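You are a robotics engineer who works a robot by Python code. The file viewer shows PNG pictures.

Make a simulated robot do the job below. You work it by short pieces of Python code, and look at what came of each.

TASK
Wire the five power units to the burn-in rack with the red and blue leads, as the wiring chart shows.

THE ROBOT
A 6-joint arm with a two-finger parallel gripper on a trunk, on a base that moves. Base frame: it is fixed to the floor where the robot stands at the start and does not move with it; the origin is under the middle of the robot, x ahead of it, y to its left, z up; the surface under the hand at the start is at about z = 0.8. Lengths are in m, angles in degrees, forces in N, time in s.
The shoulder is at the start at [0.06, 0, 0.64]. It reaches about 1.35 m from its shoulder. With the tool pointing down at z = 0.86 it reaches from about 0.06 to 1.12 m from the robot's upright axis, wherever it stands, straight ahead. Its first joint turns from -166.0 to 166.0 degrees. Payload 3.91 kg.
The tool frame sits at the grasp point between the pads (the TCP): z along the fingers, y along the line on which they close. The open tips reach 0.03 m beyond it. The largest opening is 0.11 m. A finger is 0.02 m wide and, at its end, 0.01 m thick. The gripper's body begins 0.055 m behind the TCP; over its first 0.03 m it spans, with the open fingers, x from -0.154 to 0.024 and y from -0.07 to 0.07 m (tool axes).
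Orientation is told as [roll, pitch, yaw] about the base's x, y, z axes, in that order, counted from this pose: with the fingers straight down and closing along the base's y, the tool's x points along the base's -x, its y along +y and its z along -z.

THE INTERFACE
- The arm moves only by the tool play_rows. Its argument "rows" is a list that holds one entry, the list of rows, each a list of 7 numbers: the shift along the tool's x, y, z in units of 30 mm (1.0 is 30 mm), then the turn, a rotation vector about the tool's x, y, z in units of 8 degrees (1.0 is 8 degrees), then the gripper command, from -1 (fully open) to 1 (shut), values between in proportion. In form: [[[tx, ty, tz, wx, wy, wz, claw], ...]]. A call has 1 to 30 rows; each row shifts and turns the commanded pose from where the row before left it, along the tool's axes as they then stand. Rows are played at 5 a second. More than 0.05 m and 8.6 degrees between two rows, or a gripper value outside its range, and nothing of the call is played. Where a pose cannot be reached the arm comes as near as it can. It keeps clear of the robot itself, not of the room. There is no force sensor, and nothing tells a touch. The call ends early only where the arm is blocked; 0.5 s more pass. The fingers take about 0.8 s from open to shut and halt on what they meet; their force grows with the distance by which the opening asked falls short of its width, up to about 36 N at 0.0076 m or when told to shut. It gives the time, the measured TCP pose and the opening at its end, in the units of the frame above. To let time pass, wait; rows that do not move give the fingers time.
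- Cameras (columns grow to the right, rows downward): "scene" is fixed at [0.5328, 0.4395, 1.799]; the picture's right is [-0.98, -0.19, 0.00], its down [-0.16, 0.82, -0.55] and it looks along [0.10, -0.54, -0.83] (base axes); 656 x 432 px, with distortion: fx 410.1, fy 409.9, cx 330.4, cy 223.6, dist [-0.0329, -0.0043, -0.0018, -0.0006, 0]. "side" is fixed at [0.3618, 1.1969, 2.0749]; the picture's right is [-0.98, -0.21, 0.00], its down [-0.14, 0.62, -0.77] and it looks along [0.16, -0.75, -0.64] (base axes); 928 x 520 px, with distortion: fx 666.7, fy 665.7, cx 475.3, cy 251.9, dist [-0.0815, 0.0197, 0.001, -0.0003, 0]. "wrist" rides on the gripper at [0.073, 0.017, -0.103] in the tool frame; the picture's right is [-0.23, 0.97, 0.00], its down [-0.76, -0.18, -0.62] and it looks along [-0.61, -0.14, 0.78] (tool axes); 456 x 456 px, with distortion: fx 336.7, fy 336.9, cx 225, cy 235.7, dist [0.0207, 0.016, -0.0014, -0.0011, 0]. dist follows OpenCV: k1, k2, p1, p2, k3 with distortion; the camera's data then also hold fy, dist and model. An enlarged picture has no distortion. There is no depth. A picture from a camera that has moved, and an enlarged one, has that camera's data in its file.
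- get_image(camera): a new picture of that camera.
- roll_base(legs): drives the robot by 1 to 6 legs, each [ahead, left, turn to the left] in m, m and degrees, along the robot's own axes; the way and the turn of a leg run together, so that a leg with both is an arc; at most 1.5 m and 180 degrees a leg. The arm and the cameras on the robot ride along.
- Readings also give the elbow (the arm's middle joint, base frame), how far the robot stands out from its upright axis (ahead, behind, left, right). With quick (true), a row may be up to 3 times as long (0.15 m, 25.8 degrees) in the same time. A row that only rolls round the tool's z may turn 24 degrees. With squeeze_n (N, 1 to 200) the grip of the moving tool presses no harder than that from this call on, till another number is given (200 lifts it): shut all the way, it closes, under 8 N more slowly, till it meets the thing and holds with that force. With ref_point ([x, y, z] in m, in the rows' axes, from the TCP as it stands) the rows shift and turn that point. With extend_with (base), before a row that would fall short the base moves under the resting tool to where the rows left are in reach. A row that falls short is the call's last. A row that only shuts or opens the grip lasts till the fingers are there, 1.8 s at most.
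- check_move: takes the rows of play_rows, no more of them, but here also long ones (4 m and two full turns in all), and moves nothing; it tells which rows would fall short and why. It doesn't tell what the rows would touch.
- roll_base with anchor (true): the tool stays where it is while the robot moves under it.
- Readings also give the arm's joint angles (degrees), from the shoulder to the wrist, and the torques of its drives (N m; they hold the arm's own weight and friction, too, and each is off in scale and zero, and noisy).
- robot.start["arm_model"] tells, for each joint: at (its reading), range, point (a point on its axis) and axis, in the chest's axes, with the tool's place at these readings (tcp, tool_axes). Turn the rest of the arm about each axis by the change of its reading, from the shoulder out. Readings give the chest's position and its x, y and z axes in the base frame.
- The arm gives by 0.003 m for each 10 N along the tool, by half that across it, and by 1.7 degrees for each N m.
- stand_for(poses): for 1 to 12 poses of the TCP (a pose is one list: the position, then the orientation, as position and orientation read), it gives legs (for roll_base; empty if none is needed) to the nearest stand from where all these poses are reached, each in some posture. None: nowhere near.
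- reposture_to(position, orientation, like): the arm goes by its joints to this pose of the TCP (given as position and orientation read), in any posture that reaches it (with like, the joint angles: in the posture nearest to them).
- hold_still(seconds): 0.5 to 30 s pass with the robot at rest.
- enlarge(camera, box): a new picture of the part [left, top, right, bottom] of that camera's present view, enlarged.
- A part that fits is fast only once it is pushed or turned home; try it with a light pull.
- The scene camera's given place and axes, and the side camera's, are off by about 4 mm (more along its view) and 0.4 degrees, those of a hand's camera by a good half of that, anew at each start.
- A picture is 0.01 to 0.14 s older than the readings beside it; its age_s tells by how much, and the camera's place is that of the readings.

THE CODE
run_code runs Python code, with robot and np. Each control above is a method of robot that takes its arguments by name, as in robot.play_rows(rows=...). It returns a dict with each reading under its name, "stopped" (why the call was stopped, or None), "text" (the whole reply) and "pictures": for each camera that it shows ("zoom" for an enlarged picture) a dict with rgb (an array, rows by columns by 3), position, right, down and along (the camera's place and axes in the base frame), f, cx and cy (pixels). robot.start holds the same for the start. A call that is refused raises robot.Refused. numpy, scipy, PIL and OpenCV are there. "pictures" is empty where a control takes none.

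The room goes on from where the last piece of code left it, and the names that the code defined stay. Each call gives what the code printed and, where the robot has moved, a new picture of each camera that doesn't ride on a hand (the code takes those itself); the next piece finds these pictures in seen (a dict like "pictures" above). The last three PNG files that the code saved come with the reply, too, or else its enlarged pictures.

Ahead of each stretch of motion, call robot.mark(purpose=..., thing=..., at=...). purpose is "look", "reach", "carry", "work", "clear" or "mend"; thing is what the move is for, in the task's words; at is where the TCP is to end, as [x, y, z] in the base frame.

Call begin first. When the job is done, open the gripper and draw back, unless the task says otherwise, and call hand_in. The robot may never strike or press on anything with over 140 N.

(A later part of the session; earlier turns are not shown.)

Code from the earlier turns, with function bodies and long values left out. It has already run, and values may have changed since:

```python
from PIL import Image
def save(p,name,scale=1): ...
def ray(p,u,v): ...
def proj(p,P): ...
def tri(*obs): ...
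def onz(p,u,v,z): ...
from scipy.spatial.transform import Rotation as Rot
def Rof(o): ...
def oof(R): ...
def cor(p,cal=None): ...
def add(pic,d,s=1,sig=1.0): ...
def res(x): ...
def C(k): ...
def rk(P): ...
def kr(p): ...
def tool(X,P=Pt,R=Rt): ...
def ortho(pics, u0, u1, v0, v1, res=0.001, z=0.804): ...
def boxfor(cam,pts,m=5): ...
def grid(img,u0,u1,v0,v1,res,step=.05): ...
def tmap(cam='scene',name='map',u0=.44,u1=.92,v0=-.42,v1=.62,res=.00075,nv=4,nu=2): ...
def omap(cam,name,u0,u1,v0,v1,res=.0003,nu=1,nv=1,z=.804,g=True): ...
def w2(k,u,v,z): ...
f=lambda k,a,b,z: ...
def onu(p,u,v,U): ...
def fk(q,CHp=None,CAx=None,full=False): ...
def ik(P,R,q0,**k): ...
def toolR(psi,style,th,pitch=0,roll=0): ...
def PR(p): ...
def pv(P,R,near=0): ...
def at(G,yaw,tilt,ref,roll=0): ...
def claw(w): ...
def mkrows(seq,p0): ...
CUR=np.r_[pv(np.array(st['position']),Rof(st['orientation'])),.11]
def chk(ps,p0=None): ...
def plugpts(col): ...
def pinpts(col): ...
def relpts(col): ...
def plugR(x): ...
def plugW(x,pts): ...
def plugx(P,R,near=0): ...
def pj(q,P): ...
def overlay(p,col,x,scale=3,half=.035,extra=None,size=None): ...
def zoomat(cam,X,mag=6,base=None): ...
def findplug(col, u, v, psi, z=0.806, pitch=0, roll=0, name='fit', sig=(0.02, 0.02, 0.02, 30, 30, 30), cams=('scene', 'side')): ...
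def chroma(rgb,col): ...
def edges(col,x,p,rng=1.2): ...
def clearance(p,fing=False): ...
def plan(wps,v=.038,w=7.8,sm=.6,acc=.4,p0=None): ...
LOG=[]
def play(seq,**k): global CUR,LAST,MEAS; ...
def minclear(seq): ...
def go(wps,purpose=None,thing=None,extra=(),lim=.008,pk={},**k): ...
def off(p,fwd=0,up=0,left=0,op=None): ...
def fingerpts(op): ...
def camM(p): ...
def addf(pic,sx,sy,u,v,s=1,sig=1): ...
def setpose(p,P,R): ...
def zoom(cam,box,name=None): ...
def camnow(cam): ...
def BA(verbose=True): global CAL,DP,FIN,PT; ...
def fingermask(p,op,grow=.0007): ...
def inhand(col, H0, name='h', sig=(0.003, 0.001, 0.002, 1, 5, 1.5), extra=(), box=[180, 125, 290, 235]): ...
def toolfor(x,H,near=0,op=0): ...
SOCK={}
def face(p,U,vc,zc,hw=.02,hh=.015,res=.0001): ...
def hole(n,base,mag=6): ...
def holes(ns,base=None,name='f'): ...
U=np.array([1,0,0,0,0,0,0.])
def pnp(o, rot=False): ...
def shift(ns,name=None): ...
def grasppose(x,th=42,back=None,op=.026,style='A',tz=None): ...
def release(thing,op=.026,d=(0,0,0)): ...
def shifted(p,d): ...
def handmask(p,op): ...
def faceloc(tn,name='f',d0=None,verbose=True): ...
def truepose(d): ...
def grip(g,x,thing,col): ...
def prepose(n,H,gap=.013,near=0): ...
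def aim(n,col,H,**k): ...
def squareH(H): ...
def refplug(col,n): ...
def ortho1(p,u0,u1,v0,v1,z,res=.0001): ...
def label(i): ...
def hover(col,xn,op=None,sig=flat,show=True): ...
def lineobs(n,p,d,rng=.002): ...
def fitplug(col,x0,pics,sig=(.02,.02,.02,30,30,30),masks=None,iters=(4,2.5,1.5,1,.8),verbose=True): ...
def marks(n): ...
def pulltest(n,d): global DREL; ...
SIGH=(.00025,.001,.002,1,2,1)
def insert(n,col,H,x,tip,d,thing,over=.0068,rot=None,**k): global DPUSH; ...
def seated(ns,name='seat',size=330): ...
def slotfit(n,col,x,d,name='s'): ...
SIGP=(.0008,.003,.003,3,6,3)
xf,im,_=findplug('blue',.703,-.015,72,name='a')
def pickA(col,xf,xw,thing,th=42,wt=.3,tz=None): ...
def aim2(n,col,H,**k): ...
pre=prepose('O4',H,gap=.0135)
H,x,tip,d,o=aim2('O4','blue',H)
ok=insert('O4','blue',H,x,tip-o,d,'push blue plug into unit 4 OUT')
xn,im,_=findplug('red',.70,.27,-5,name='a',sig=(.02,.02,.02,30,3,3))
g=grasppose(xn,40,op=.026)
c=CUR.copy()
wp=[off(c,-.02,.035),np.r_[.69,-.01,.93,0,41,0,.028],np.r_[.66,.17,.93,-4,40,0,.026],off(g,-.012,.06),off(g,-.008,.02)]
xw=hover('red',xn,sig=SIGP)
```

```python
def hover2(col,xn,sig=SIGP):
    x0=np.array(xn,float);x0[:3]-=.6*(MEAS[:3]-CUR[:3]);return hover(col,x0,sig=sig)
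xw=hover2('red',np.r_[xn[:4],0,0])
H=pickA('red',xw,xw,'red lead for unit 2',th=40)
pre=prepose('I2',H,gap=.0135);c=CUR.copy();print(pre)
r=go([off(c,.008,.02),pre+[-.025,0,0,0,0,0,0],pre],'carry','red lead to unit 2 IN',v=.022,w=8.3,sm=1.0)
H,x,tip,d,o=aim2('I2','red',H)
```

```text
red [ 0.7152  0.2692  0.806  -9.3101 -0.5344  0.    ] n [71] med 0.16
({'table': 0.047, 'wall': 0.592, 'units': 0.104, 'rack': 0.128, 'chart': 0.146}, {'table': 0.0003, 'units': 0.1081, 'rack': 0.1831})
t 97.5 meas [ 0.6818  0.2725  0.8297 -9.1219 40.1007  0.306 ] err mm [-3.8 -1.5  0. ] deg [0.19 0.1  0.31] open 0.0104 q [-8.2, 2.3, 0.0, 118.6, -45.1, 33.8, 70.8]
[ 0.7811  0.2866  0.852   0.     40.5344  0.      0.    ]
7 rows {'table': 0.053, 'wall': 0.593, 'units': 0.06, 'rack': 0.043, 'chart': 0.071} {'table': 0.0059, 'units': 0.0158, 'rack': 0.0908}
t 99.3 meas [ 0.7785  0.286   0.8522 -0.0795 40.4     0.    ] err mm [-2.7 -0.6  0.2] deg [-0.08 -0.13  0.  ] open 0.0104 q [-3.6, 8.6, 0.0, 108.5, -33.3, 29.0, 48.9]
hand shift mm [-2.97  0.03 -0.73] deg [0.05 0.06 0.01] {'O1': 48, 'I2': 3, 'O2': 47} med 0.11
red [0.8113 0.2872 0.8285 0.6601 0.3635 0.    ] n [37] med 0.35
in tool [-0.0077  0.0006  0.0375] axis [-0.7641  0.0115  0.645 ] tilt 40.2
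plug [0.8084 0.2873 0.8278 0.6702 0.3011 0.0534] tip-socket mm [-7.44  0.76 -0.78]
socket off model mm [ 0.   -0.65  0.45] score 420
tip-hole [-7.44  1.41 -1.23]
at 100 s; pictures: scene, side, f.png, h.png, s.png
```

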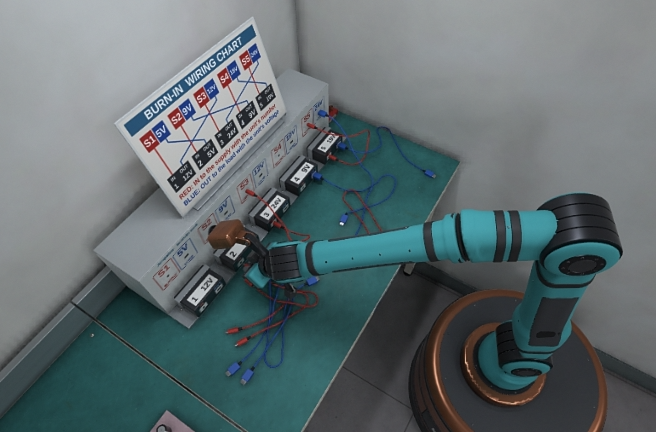

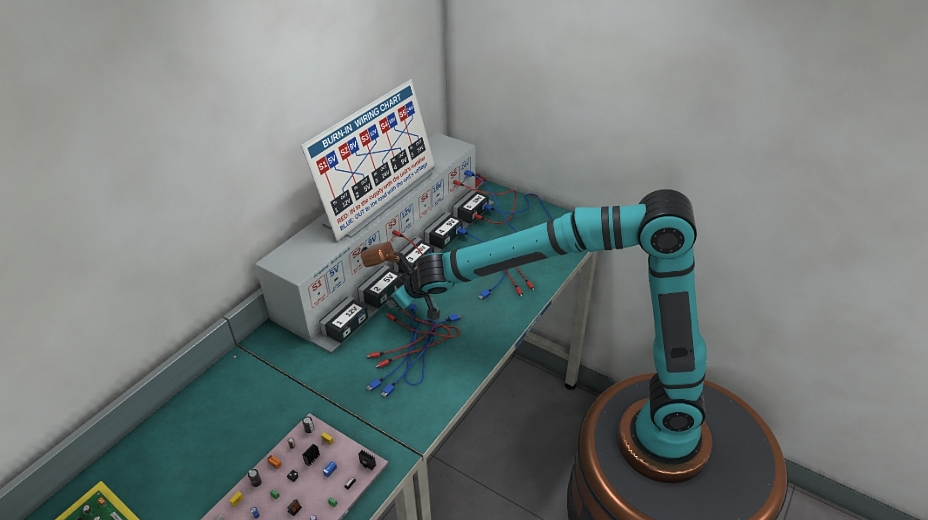

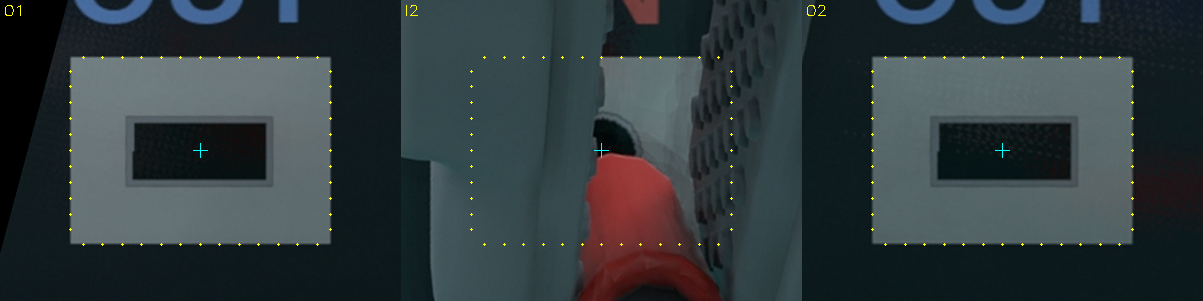

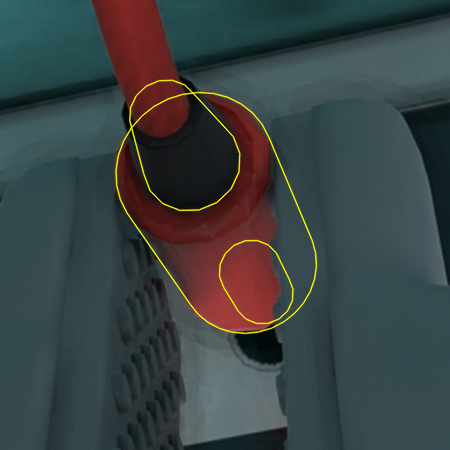

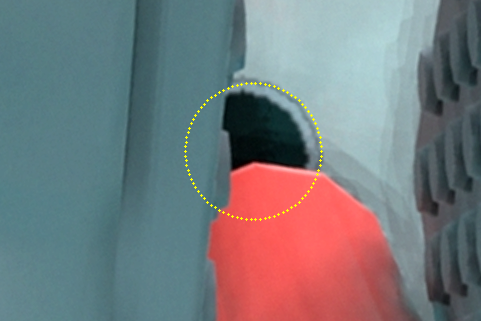

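```python
def pulltest(n,d,d0):
    c=CUR.copy();e=d[:3]-d0[:3];b=e[0]-.0014;lat=np.r_[0,e[1:3]*.5,0,0,0,0]
    play([c+U*b*.55+lat*.5,c+U*b+lat]);print('torque',LOG[-1][4][5])
    d3=faceloc(n);slip=(CUR[0]+d3[0])-(c[0]+d[0]);print('hand moved %.1f, held back by %.1f'%(slip*1e3,(d3[0]-d0[0])*1e3))
    global DREL;DREL=(d3[:3]-d0[:3])*[.8,.5,.5]
    return slip>-.0007
def insert(n,col,H,x,tip,d0,thing,over=.0065,rot=None,**k):
    flush=SOCK[n][0]-x[0];e=SOCK[n]-tip;c=CUR.copy()
    if rot is not None:
        P,R=PR(c);T=P+R@(H[0]+H[1][:,0]*.009);dR=Rot.from_rotvec(kr(np.radians(rot))).as_matrix();c[:6]=pv(T+dR@(P-T),dR@R,c[3])
    c[1:3]+=e[1:]
    a=flush-.009;st_=[max(a-.002,0)*.6] if (np.hypot(*e[1:])>.0005 or rot is not None) else []
    st_+=list(np.linspace(a+.0005,flush,4))
    robot.mark(purpose='work',thing=thing,at=[float(a) for a in kr((c+U*flush)[:3])])
    play([c+U*a for a in st_]);lag=CUR[0]+d0[0]-MEAS[0];print('lag',round(lag*1e3,1),'torque',LOG[-1][4][5],'before',LOG[-2][4][5])
    if lag>.0066: print('NOT IN');return False
    play([c+U*(flush+over*k_) for k_ in(.4,.75,1)]);print('torque',LOG[-1][4][5])
    H2,x2,tip2,d=aim(n,col,H,name=None,sig=SIGH);g2=SOCK[n][0]-x2[0];print('gap at push %.1f'%(g2*1e3))
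    global DPUSH;DPUSH=d
    if g2>.0015: print('NOT HOME');return False
    return pulltest(n,d,d0)
ok=insert('I2','red',H,x,tip,d,'push red plug into unit 2 IN');print(ok)
omap('side','map',.46,.84,.15,.6,.00045,2,2);omap('scene','map2',.46,.84,.15,.6,.00045,2,2);
```

```text
t 101.4 meas [ 0.7924  0.2856  0.8546 -0.0795 39.9     0.    ] err mm [-5.2 -0.3  1.8] deg [-0.08 -0.63  0.  ] open 0.0102 q [-3.0, 9.8, 0.0, 106.7, -31.6, 29.7, 46.8]
lag 2.2 torque -2.16 before -0.89
t 102.3 meas [ 0.794   0.2853  0.8532 -0.1431 39.5    -0.0772] err mm [-10.1  -0.5   0.4] deg [-0.14 -1.03 -0.08] open 0.0102 q [-2.9, 10.2, 0.0, 106.1, -30.6, 30.1, 45.7]
torque -3.86
hand shift mm [-9.68  0.71  0.45] deg [-0.06  1.15  0.05] {'O1': 34, 'I2': 2, 'O2': 48} med 0.05
red [0.8343 0.2861 0.829  0.451  1.8233 0.    ] n [36] med 0.31
in tool [-0.0075  0.0002  0.0377] axis [-0.7803  0.0079  0.6254] tilt 38.7
plug [ 0.8246  0.2868  0.8289  0.5023  0.6774 -0.0539] tip-socket mm [8.81 0.29 0.37]
gap at push 0.2
t 103.5 meas [ 0.7936  0.2853  0.8527  0.0205 40.3     0.    ] err mm [-2.4 -0.9 -0.7] deg [ 0.02 -0.23  0.  ] open 0.0103 q [-3.0, 9.8, 0.0, 106.7, -32.2, 29.2, 47.3]
torque -0.24
hand shift mm [-1.68  0.27 -0.82] deg [0.08 0.   0.17] {'O1': 34, 'I2': 2, 'O2': 48} med 0.06
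hand moved -0.1, held back by 1.3
True
at 104 s; pictures: scene, side, f.png, map.png, map2.png
```

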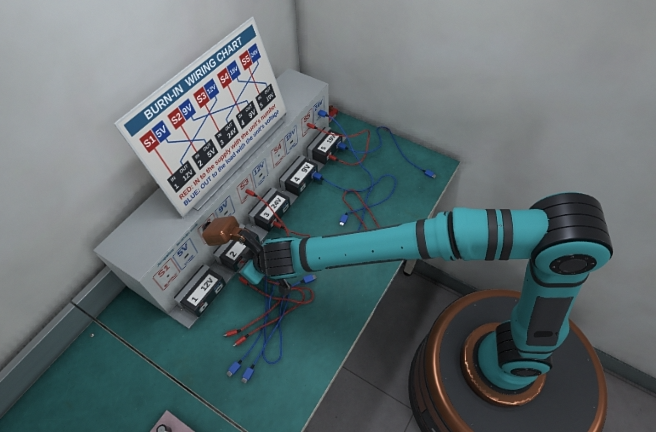

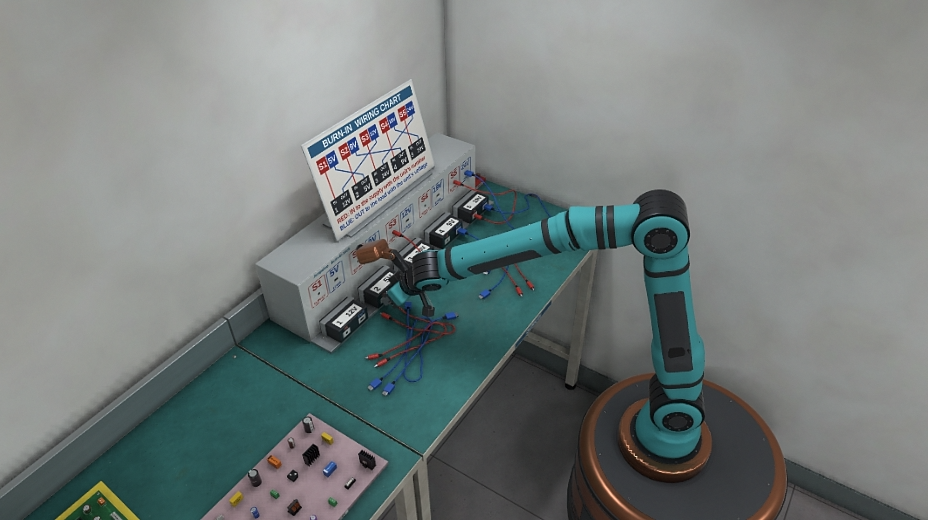

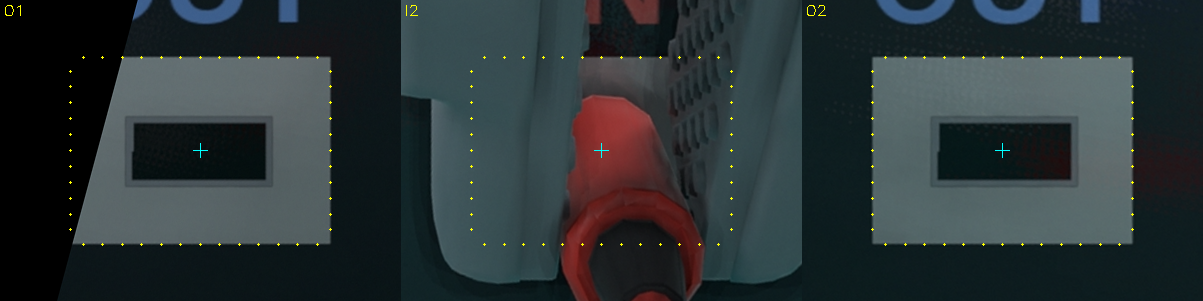

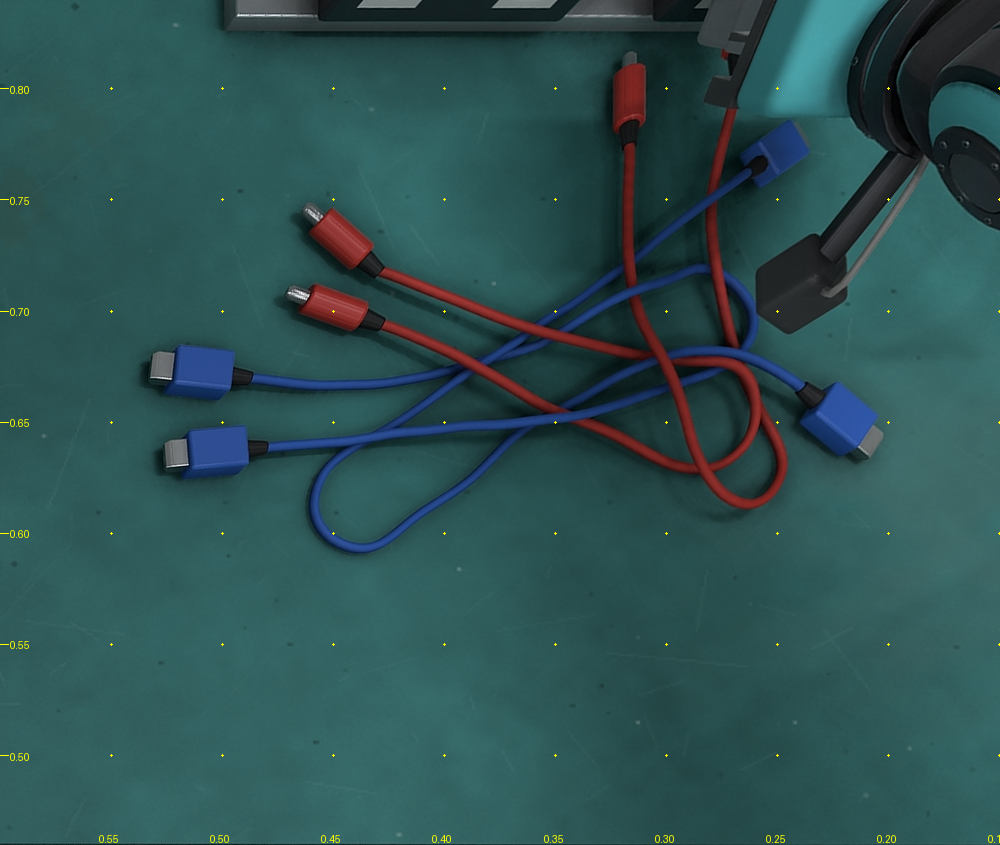

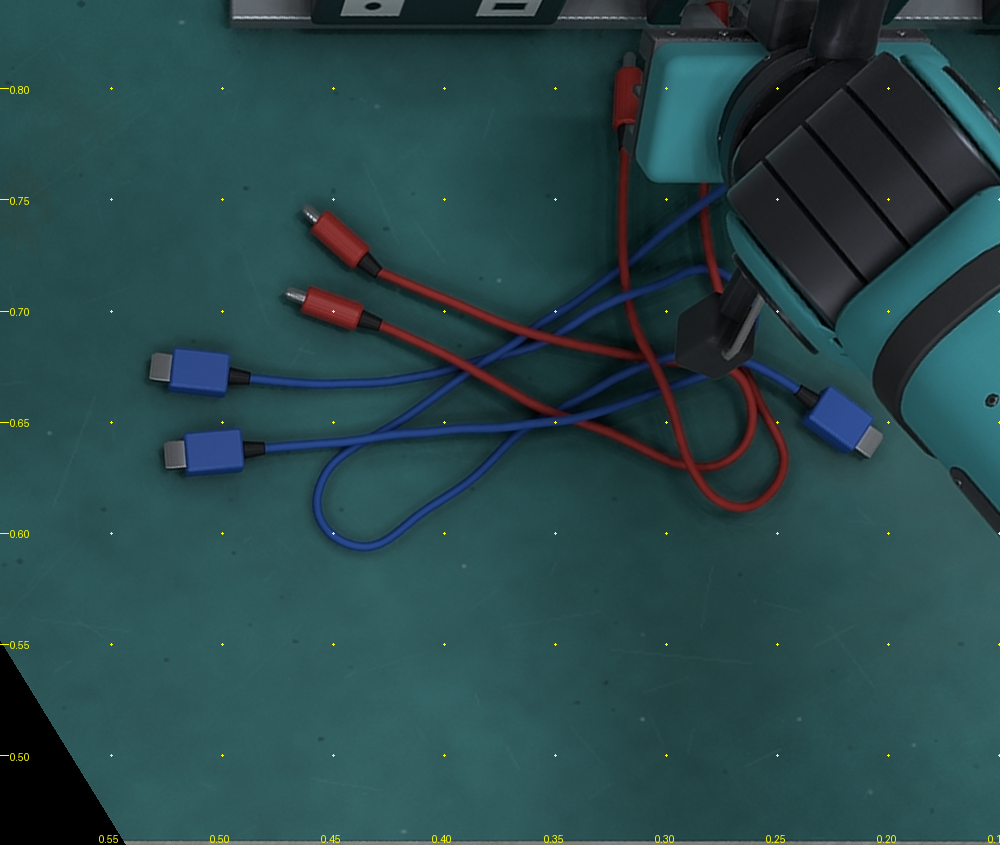

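```python
xn,im,_=findplug('red',.734,.446,48,name='a',sig=(.02,.02,.02,30,5,3))
g=grasppose(xn,39,op=.023);print(g)
release('red plug in unit 2 IN',op=.023,d=DREL);c=CUR.copy()
wp=[off(c,-.018,.032),off(g,-.015,.06),off(g,-.008,.02)]
r=go(wp,'reach','red lead for unit 1',w=8.3,sm=1.2)
xw=hover2('red',np.r_[xn[:4],0,0])
w=camnow('wrist');save(w,'w.png',1.5)
```

```text
red [ 0.7403  0.4571  0.8055 48.375  -0.0901  0.    ] n [88, 86] med 0.16
[ 0.7206  0.435   0.8291 48.375  39.      0.      0.023 ]
t 104.4 meas [ 0.7939  0.2846  0.8541 -0.0795 40.7     0.    ] err mm [-3.1 -1.7  0.8] deg [-0.08  0.17  0.  ] open 0.0233 q [-3.0, 9.8, 0.0, 106.9, -32.5, 28.9, 47.5]
8 rows {'table': 0.069, 'wall': 0.616, 'units': 0.064, 'rack': 0.034, 'chart': 0.066} {'table': 0.0195, 'units': 0.008, 'rack': 0.083}
t 106.5 meas [ 0.7122  0.4289  0.8477 48.6072 38.8011 -0.3897] err mm [-3.1 -0.1 -1.4] deg [ 0.23 -0.2  -0.39] open 0.0233 q [-8.1, 8.8, 0.0, 108.1, 26.3, 28.1, -39.4]
red [ 0.7426  0.4563  0.8058 48.2083 -0.469   0.    ] n [72] med 0.18
at 107 s; pictures: scene, side, a.png, h.png, w.png
```

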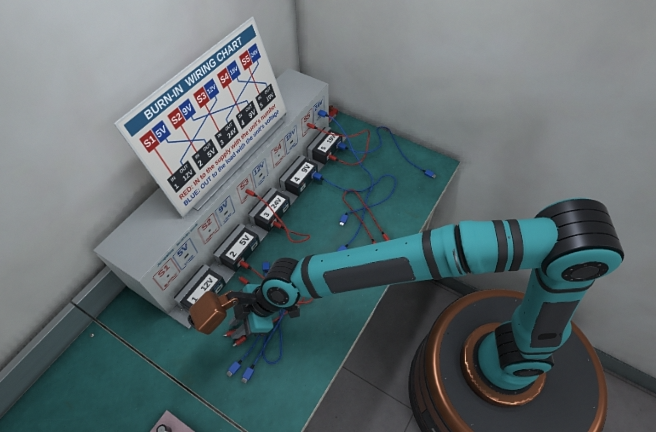

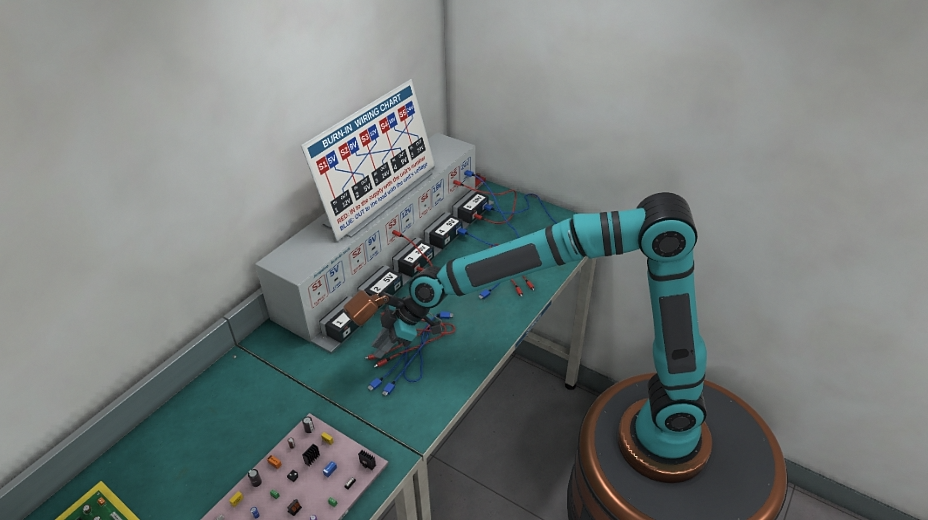

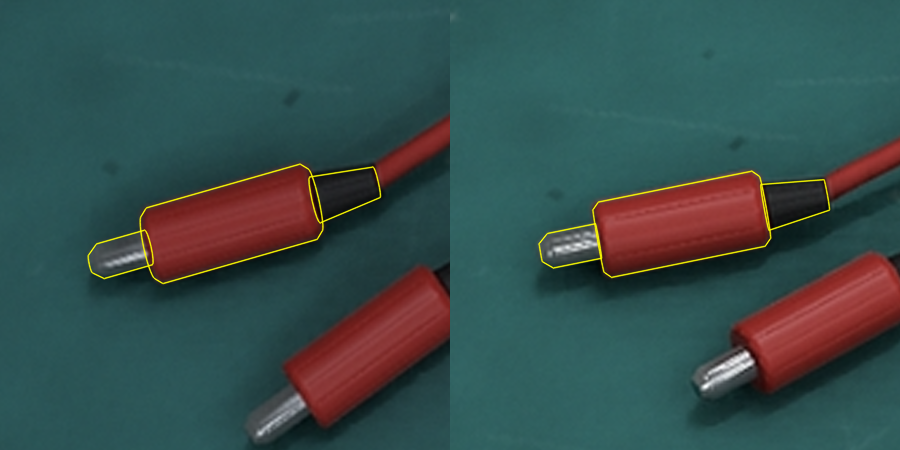

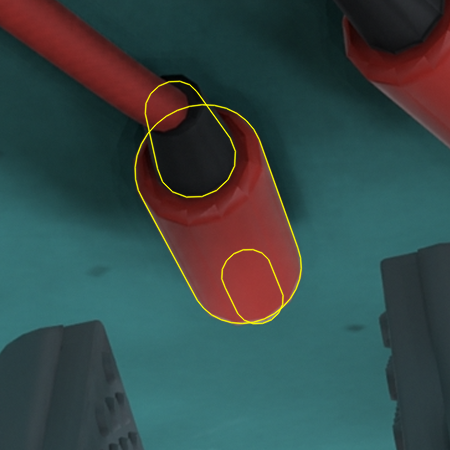

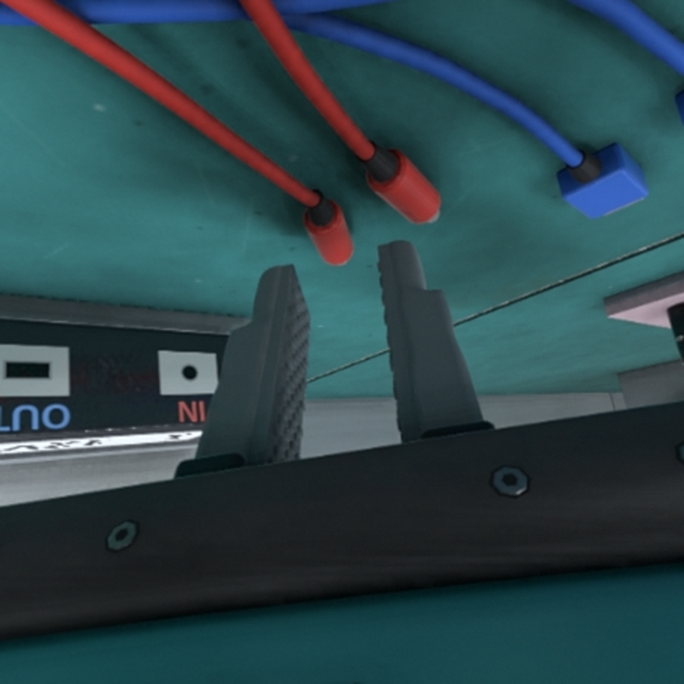

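```python
def grip(g,x,thing,col,via=()):
    seq=plan(list(via)+[g],v=.012);robot.mark(purpose='reach',thing=thing,at=[float(a) for a in kr(g[:3])])
    print(minclear(seq));play(np.vstack([seq,np.r_[g[:6],0]]))
    P,R=PR(CUR);H=((kr(x[:3])-P)@R,R.T@plugR(x));H[0][1]=0
    return H
def pickA(col,xw,thing,th=42,tz=None,op=None,steep=False):
    x=np.r_[xw[:5],0]
    if tz is None: tz=min(x[2],x[2]-.026*np.sin(np.radians(x[4])))-(.0057 if col=='red' else .0046)
    g=grasppose(x,th,tz=tz,op=op or CUR[6]);H=grip(g,x,thing,col,[off(g,0,.011)] if steep else ())
    assert (.009<LAST['opening']<.012) if col=='red' else (.015<LAST['opening']<.019)
    return squareH(H)
H=pickA('red',xw,'red lead for unit 1',th=39,op=.019,steep=True)
pre=prepose('I1',H,gap=.012);c=CUR.copy();print(pre)
r=go([off(c,.002,.022),pre+[-.022,0,0,10,0,0,0],pre],'carry','red lead to unit 1 IN',v=.022,w=8.3,sm=1.0)
H,x,tip,d=aim('I1','red',H,sig=SIGH)
```

```text
({'table': 0.049, 'wall': 0.65, 'units': 0.066, 'rack': 0.079, 'chart': 0.11}, {'table': 0.0001, 'units': 0.0689, 'rack': 0.1439})
t 108.2 meas [ 0.719   0.4336  0.8308 48.5329 38.7004 -0.2341] err mm [-3.8 -0.6  1.1] deg [ 0.32 -0.3  -0.23] open 0.0106 q [-8.2, 10.4, 0.0, 108.3, 27.7, 26.6, -40.9]
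[ 0.783   0.4366  0.8523  0.     39.469   0.      0.    ]
8 rows {'table': 0.057, 'wall': 0.657, 'units': 0.057, 'rack': 0.038, 'chart': 0.066} {'table': 0.0081, 'units': 0.0143, 'rack': 0.0893}
t 110.2 meas [ 0.7796  0.4364  0.8529  0.1842 39.6     0.0771] err mm [-3.4 -0.2  0.6] deg [0.18 0.13 0.08] open 0.0106 q [-14.3, 15.4, 0.0, 99.1, -37.3, 37.0, 59.5]
hand shift mm [-2.84 -0.29 -0.27] deg [-0.   -0.02  0.13] {'I1': 3, 'O1': 48} med 0.1
red [0.8128 0.4371 0.8286 0.5314 0.27   0.    ] n [35] med 0.36
in tool [-0.008   0.0005  0.0372] axis [-0.7749  0.0093  0.632 ] tilt 39.2
plug [ 0.81    0.4368  0.8284  0.6635  0.2902 -0.0049] tip-socket mm [-5.82  0.34 -0.18]
at 110 s; pictures: scene, side, f.png, h.png
```

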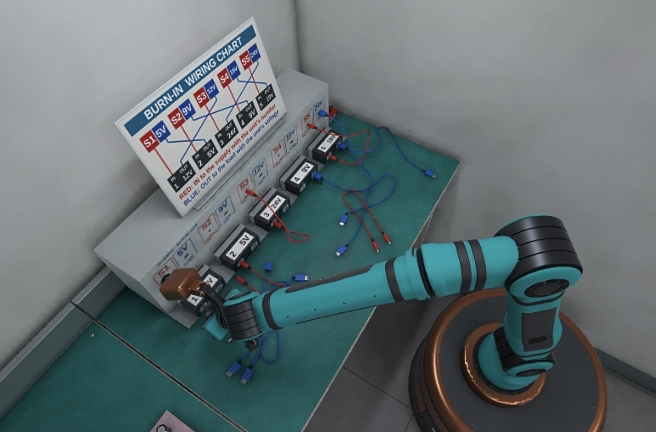

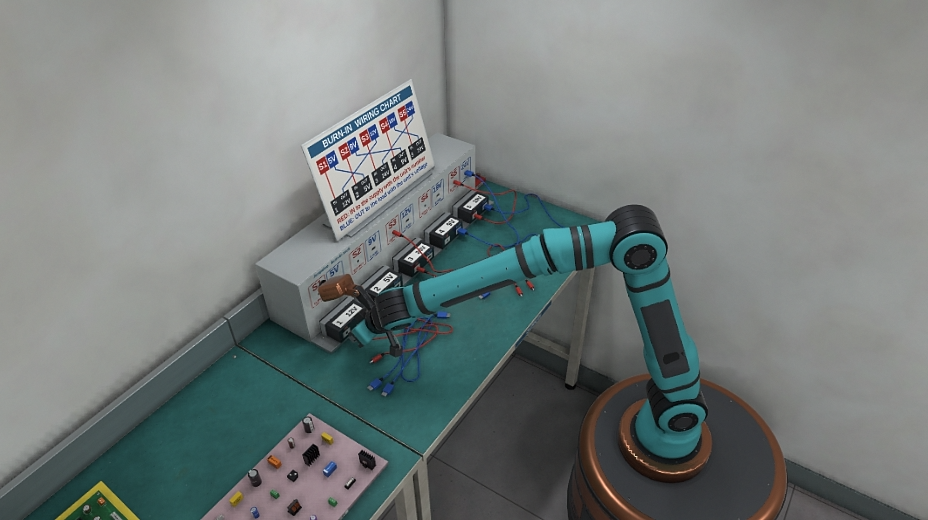

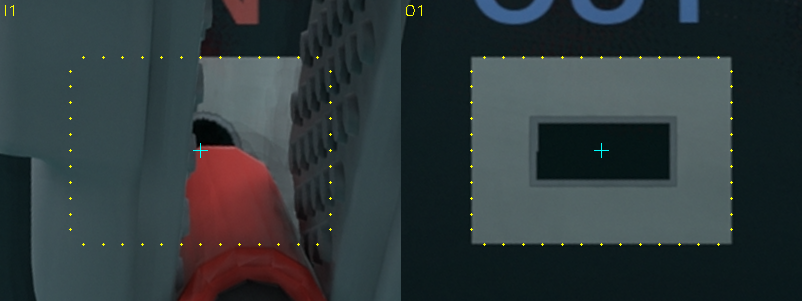

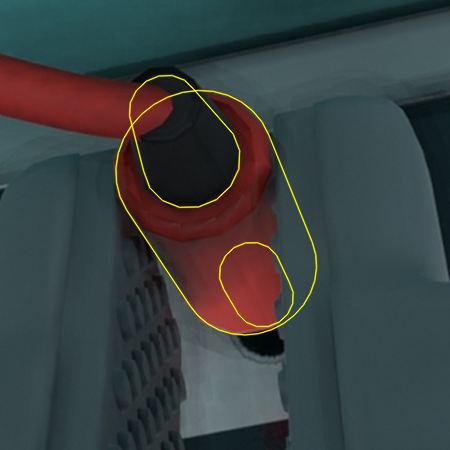

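```python
ok=insert('I1','red',H,x,tip,d,'push red plug into unit 1 IN');print(ok)
omap('side','map',.52,.84,.15,.6,.00045,2,2);omap('scene','map2',.52,.84,.15,.6,.00045,2,2);
```

```text
t 111.6 meas [ 0.7923  0.4364  0.8531  0.1941 39.2002 -0.155 ] err mm [-5.5  0.1  0.7] deg [ 0.19 -0.27 -0.15] open 0.0106 q [-13.8, 16.5, 0.0, 97.4, -35.8, 37.7, 57.5]
lag 2.7 torque -2.31 before -0.73
t 112.4 meas [ 0.7938  0.4354  0.8535  0.0704 38.7007 -0.3122] err mm [-10.4  -0.9   1.1] deg [ 0.07 -0.77 -0.31] open 0.0106 q [-13.6, 16.8, 0.0, 96.9, -35.0, 38.1, 56.7]
torque -3.55
hand shift mm [-10.24   0.23   0.04] deg [-0.3   1.    0.16] {'I1': 2, 'O1': 48} med 0.05
red [ 0.8341  0.4364  0.8293 -0.2173  2.0483  0.    ] n [34] med 0.4
in tool [-0.0084  0.0002  0.0368] axis [-0.7942 -0.0038  0.6077] tilt 37.4
plug [ 0.8239  0.4368  0.8288 -0.053   1.0521 -0.3014] tip-socket mm [8.13 0.15 0.39]
gap at push 0.9
t 113.3 meas [ 0.7949  0.4357  0.8519 -0.007  39.6002 -0.1541] err mm [-0.6 -0.8 -0.7] deg [-0.01  0.13 -0.15] open 0.0106 q [-13.8, 16.5, 0.0, 97.6, -36.6, 37.2, 58.2]
torque -0.65
hand shift mm [-1.39 -0.09 -0.76] deg [-0.14  0.01  0.15] {'I1': 2, 'O1': 48} med 0.07
hand moved 0.0, held back by 1.4
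True
at 113 s; pictures: scene, side, f.png, map.png, map2.png
```

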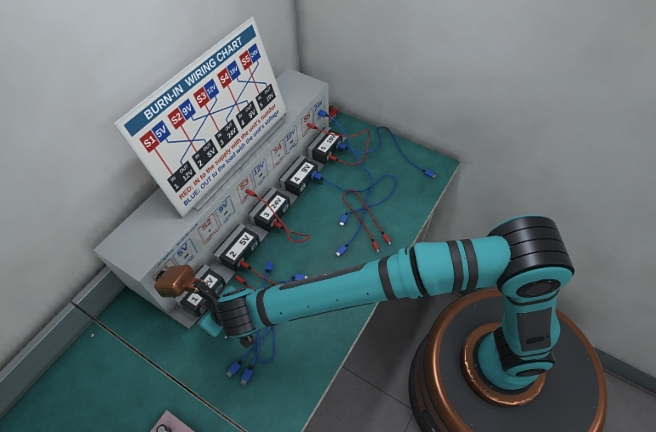

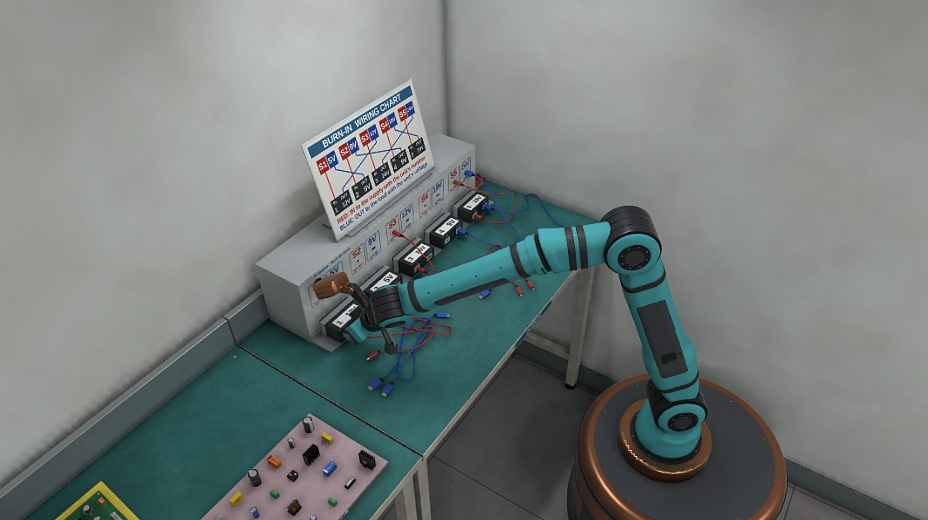

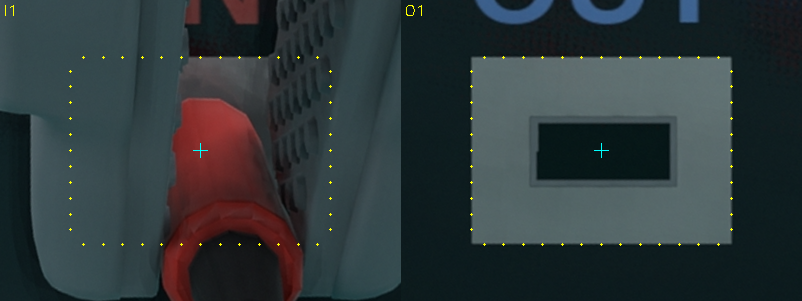

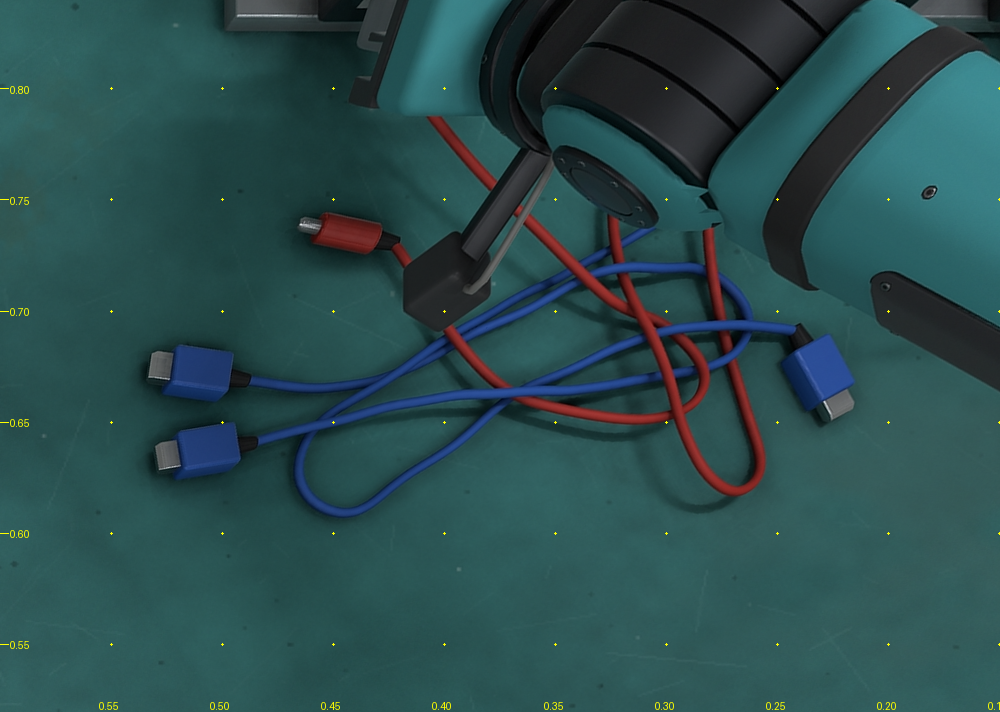

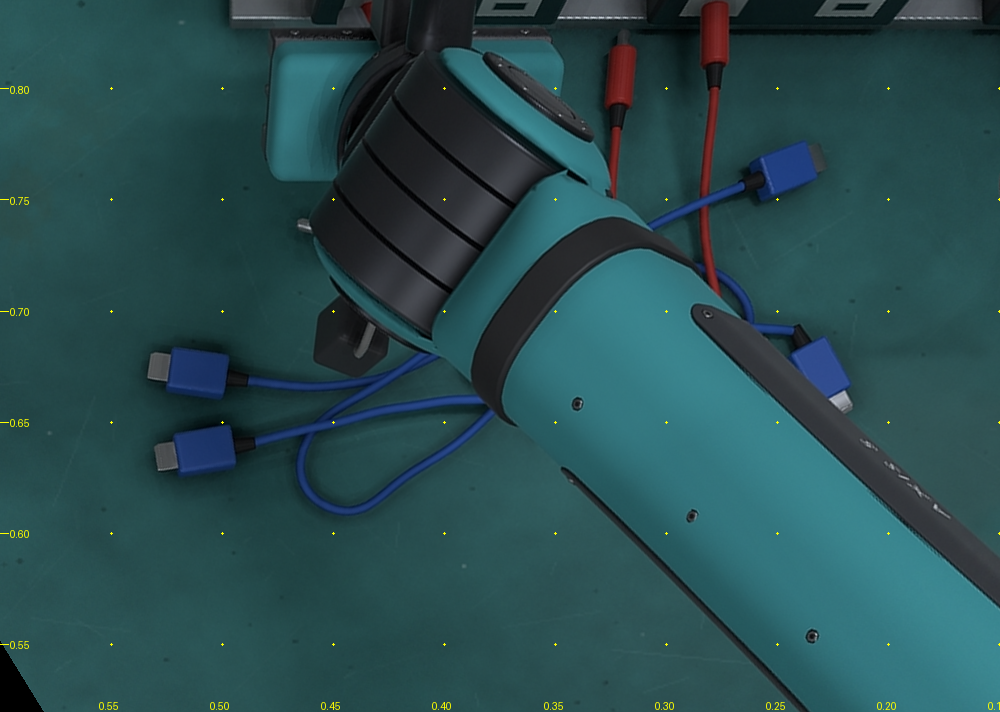

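```python
xn,im,_=findplug('red',.735,.445,78,name='a',sig=(.02,.02,.003,30,5,3),cams=('side',))
xn=fitplug('red',np.r_[xn[:2],.8055,xn[3],0,0],_,(.01,.01,.0002,10,.5,1))
g=grasppose(xn,42,op=.026);print(g)
release('red plug in unit 1 IN',op=.026,d=DREL);c=CUR.copy()
wp=[off(c,-.018,.035),off(g,-.012,.06),off(g,-.008,.02)]
r=go(wp,'reach','free end of red lead 1',w=8.3,sm=1.2)
xf,im,_=findplug('red',xn[0]-.003,xn[1]-.013,xn[3],name='a',sig=(.02,.02,.003,30,5,3))
xw=hover2('red',np.r_[xf[:4],0,0])
seated(['I1','I2'])
```

```text
red [ 0.7345  0.4607  0.8093 76.4996 -2.3246 -0.    ] n [85] med 0.47
red [ 0.7368  0.4581  0.8055 78.0899 -0.2047 -0.0001] n [85] med 0.53
[ 0.7305  0.4283  0.8285 78.0899 42.      0.      0.026 ]
t 114.5 meas [ 0.7936  0.4371  0.8522  0.1289 39.7004 -0.2308] err mm [-3.   0.5 -0.1] deg [ 0.13  0.23 -0.23] open 0.0264 q [-13.8, 16.5, 0.0, 97.6, -36.8, 37.2, 58.4]
12 rows {'table': 0.062, 'wall': 0.603, 'units': 0.046, 'rack': 0.03, 'chart': 0.062} {'table': 0.0195, 'units': 0.0073, 'rack': 0.0823}
t 118.1 meas [ 0.725   0.4196  0.8482 78.1197 42.0004 -0.2229] err mm [-3.9 -0.8 -0.3] deg [ 0.03  0.   -0.22] open 0.0264 q [-1.8, 13.1, 0.0, 103.4, 48.2, 47.8, -84.5]
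red [ 0.7373  0.4578  0.8049 78.3101 -0.5967 -0.0001] n [74, 85] med 0.49
red [ 0.7401  0.4578  0.8056 78.1381  0.3603  0.    ] n [66] med 0.18
at 118 s; pictures: scene, side, a.png, h.png, seat.png
```

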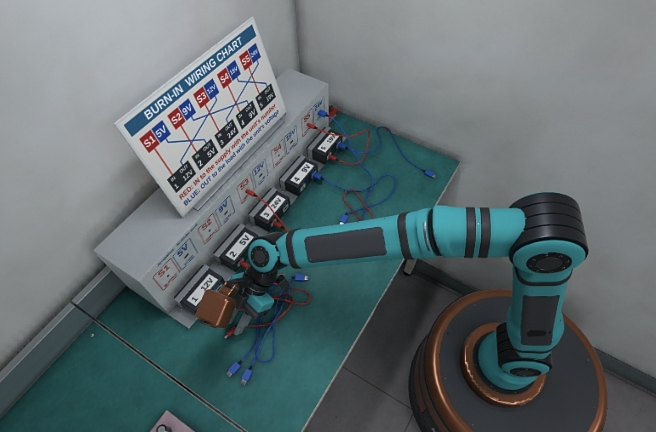

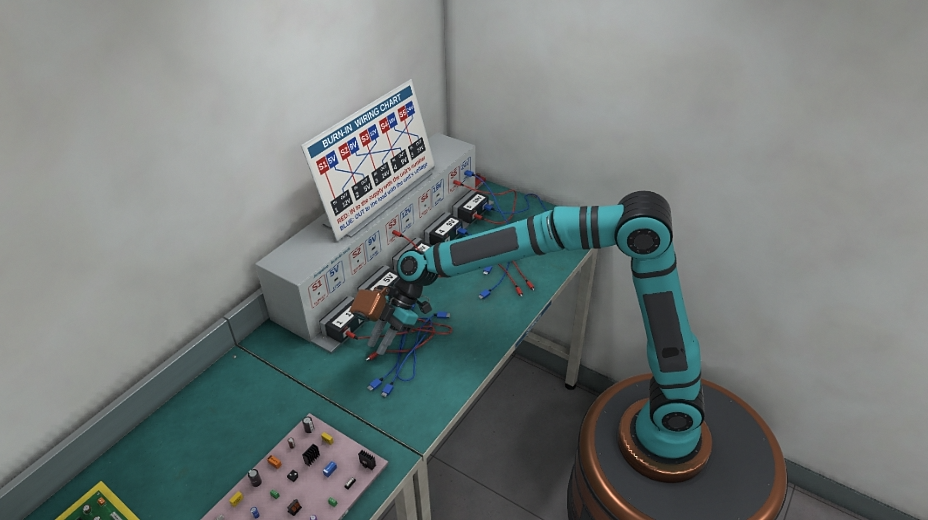

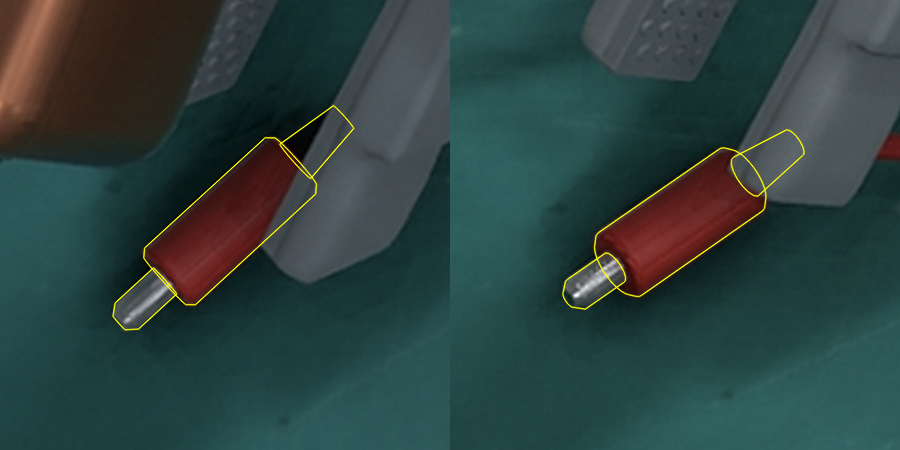

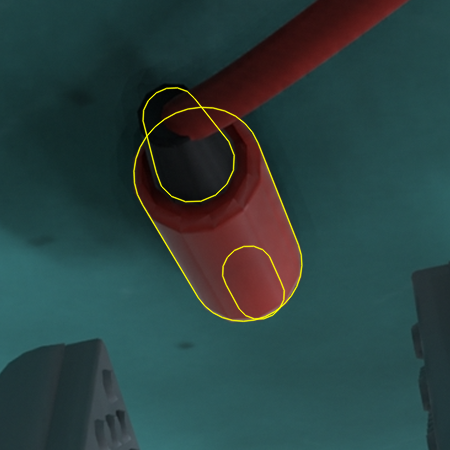

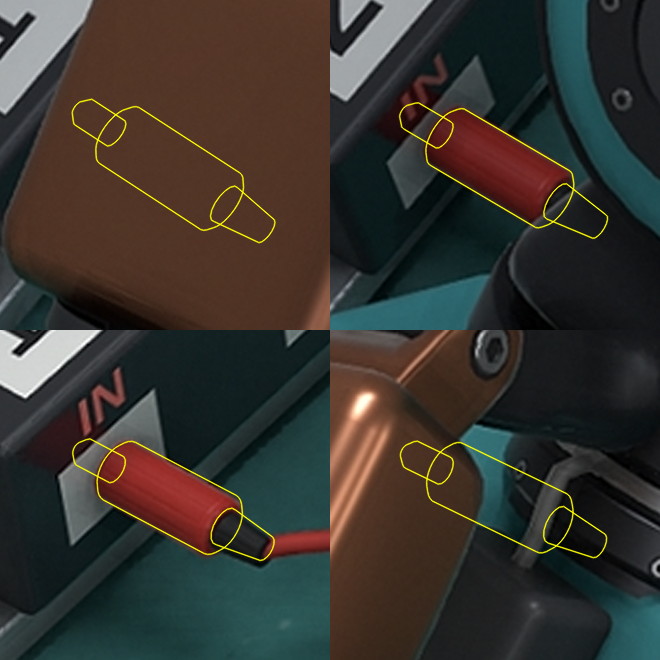

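```python
H=pickA('red',np.r_[xw[:4],0,0],'free end of red lead 1',th=42,op=.024)
pre=prepose('S1',H,gap=.012);c=CUR.copy();print(pre)
r=go([off(c,.004,.03),np.r_[.765,.45,.92,35,42,0,0],pre+[-.03,.003,0,3,0,0,0],pre],'carry','red lead to supply S1',v=.02,w=8.3,sm=1.2)
H,x,tip,d,o=aim2('S1','red',H)
omap('side','map',.52,.84,.15,.6,.00045,2,2);omap('scene','map2',.52,.84,.15,.6,.00045,2,2);
save(np.array(Image.open('h.png')),'h.png')
```

```text
({'table': 0.042, 'wall': 0.604, 'units': 0.033, 'rack': 0.092, 'chart': 0.104}, {'table': -0.0001, 'units': 0.0593, 'rack': 0.1343})
t 119.6 meas [ 0.7311  0.4278  0.8309 78.1538 41.8    -0.0745] err mm [-2.7 -0.2  2. ] deg [ 0.02 -0.2  -0.07] open 0.0102 q [-2.2, 14.5, 0.0, 103.5, 49.1, 46.6, -85.6]
[ 0.8573  0.4386  0.952   0.     42.      0.      0.    ]
13 rows {'table': 0.05, 'wall': 0.612, 'units': 0.037, 'rack': 0.05, 'chart': 0.054} {'table': 0.0077, 'units': 0.0368, 'rack': 0.0142}
t 122.7 meas [ 0.8543  0.4391  0.9528  0.2205 41.9     0.    ] err mm [-3.   0.5  0.8] deg [ 0.22 -0.1   0.  ] open 0.0102 q [-11.6, 18.6, 0.0, 84.4, -30.8, 43.8, 48.2]
hand shift mm [-3.85  1.45 -0.42] deg [-0.03 -0.11  0.18] {'S1': 25, 'L1': 50} med 0.27
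red [ 0.8878  0.4389  0.9283  0.6228  2.6394 -0.    ] n [39] med 0.28
in tool [-0.0068  0.0003  0.038 ] axis [-0.7731  0.0109  0.6342] tilt 39.4
plug [ 0.8839  0.4405  0.928   0.8027  2.7488 -0.035 ] tip-socket mm [-6.88  1.98 -0.31]
socket off model mm [0. 0. 0.] score 589
tip-hole [-6.88  1.98 -0.31]
at 123 s; pictures: scene, side, map.png, map2.png, h.png
```

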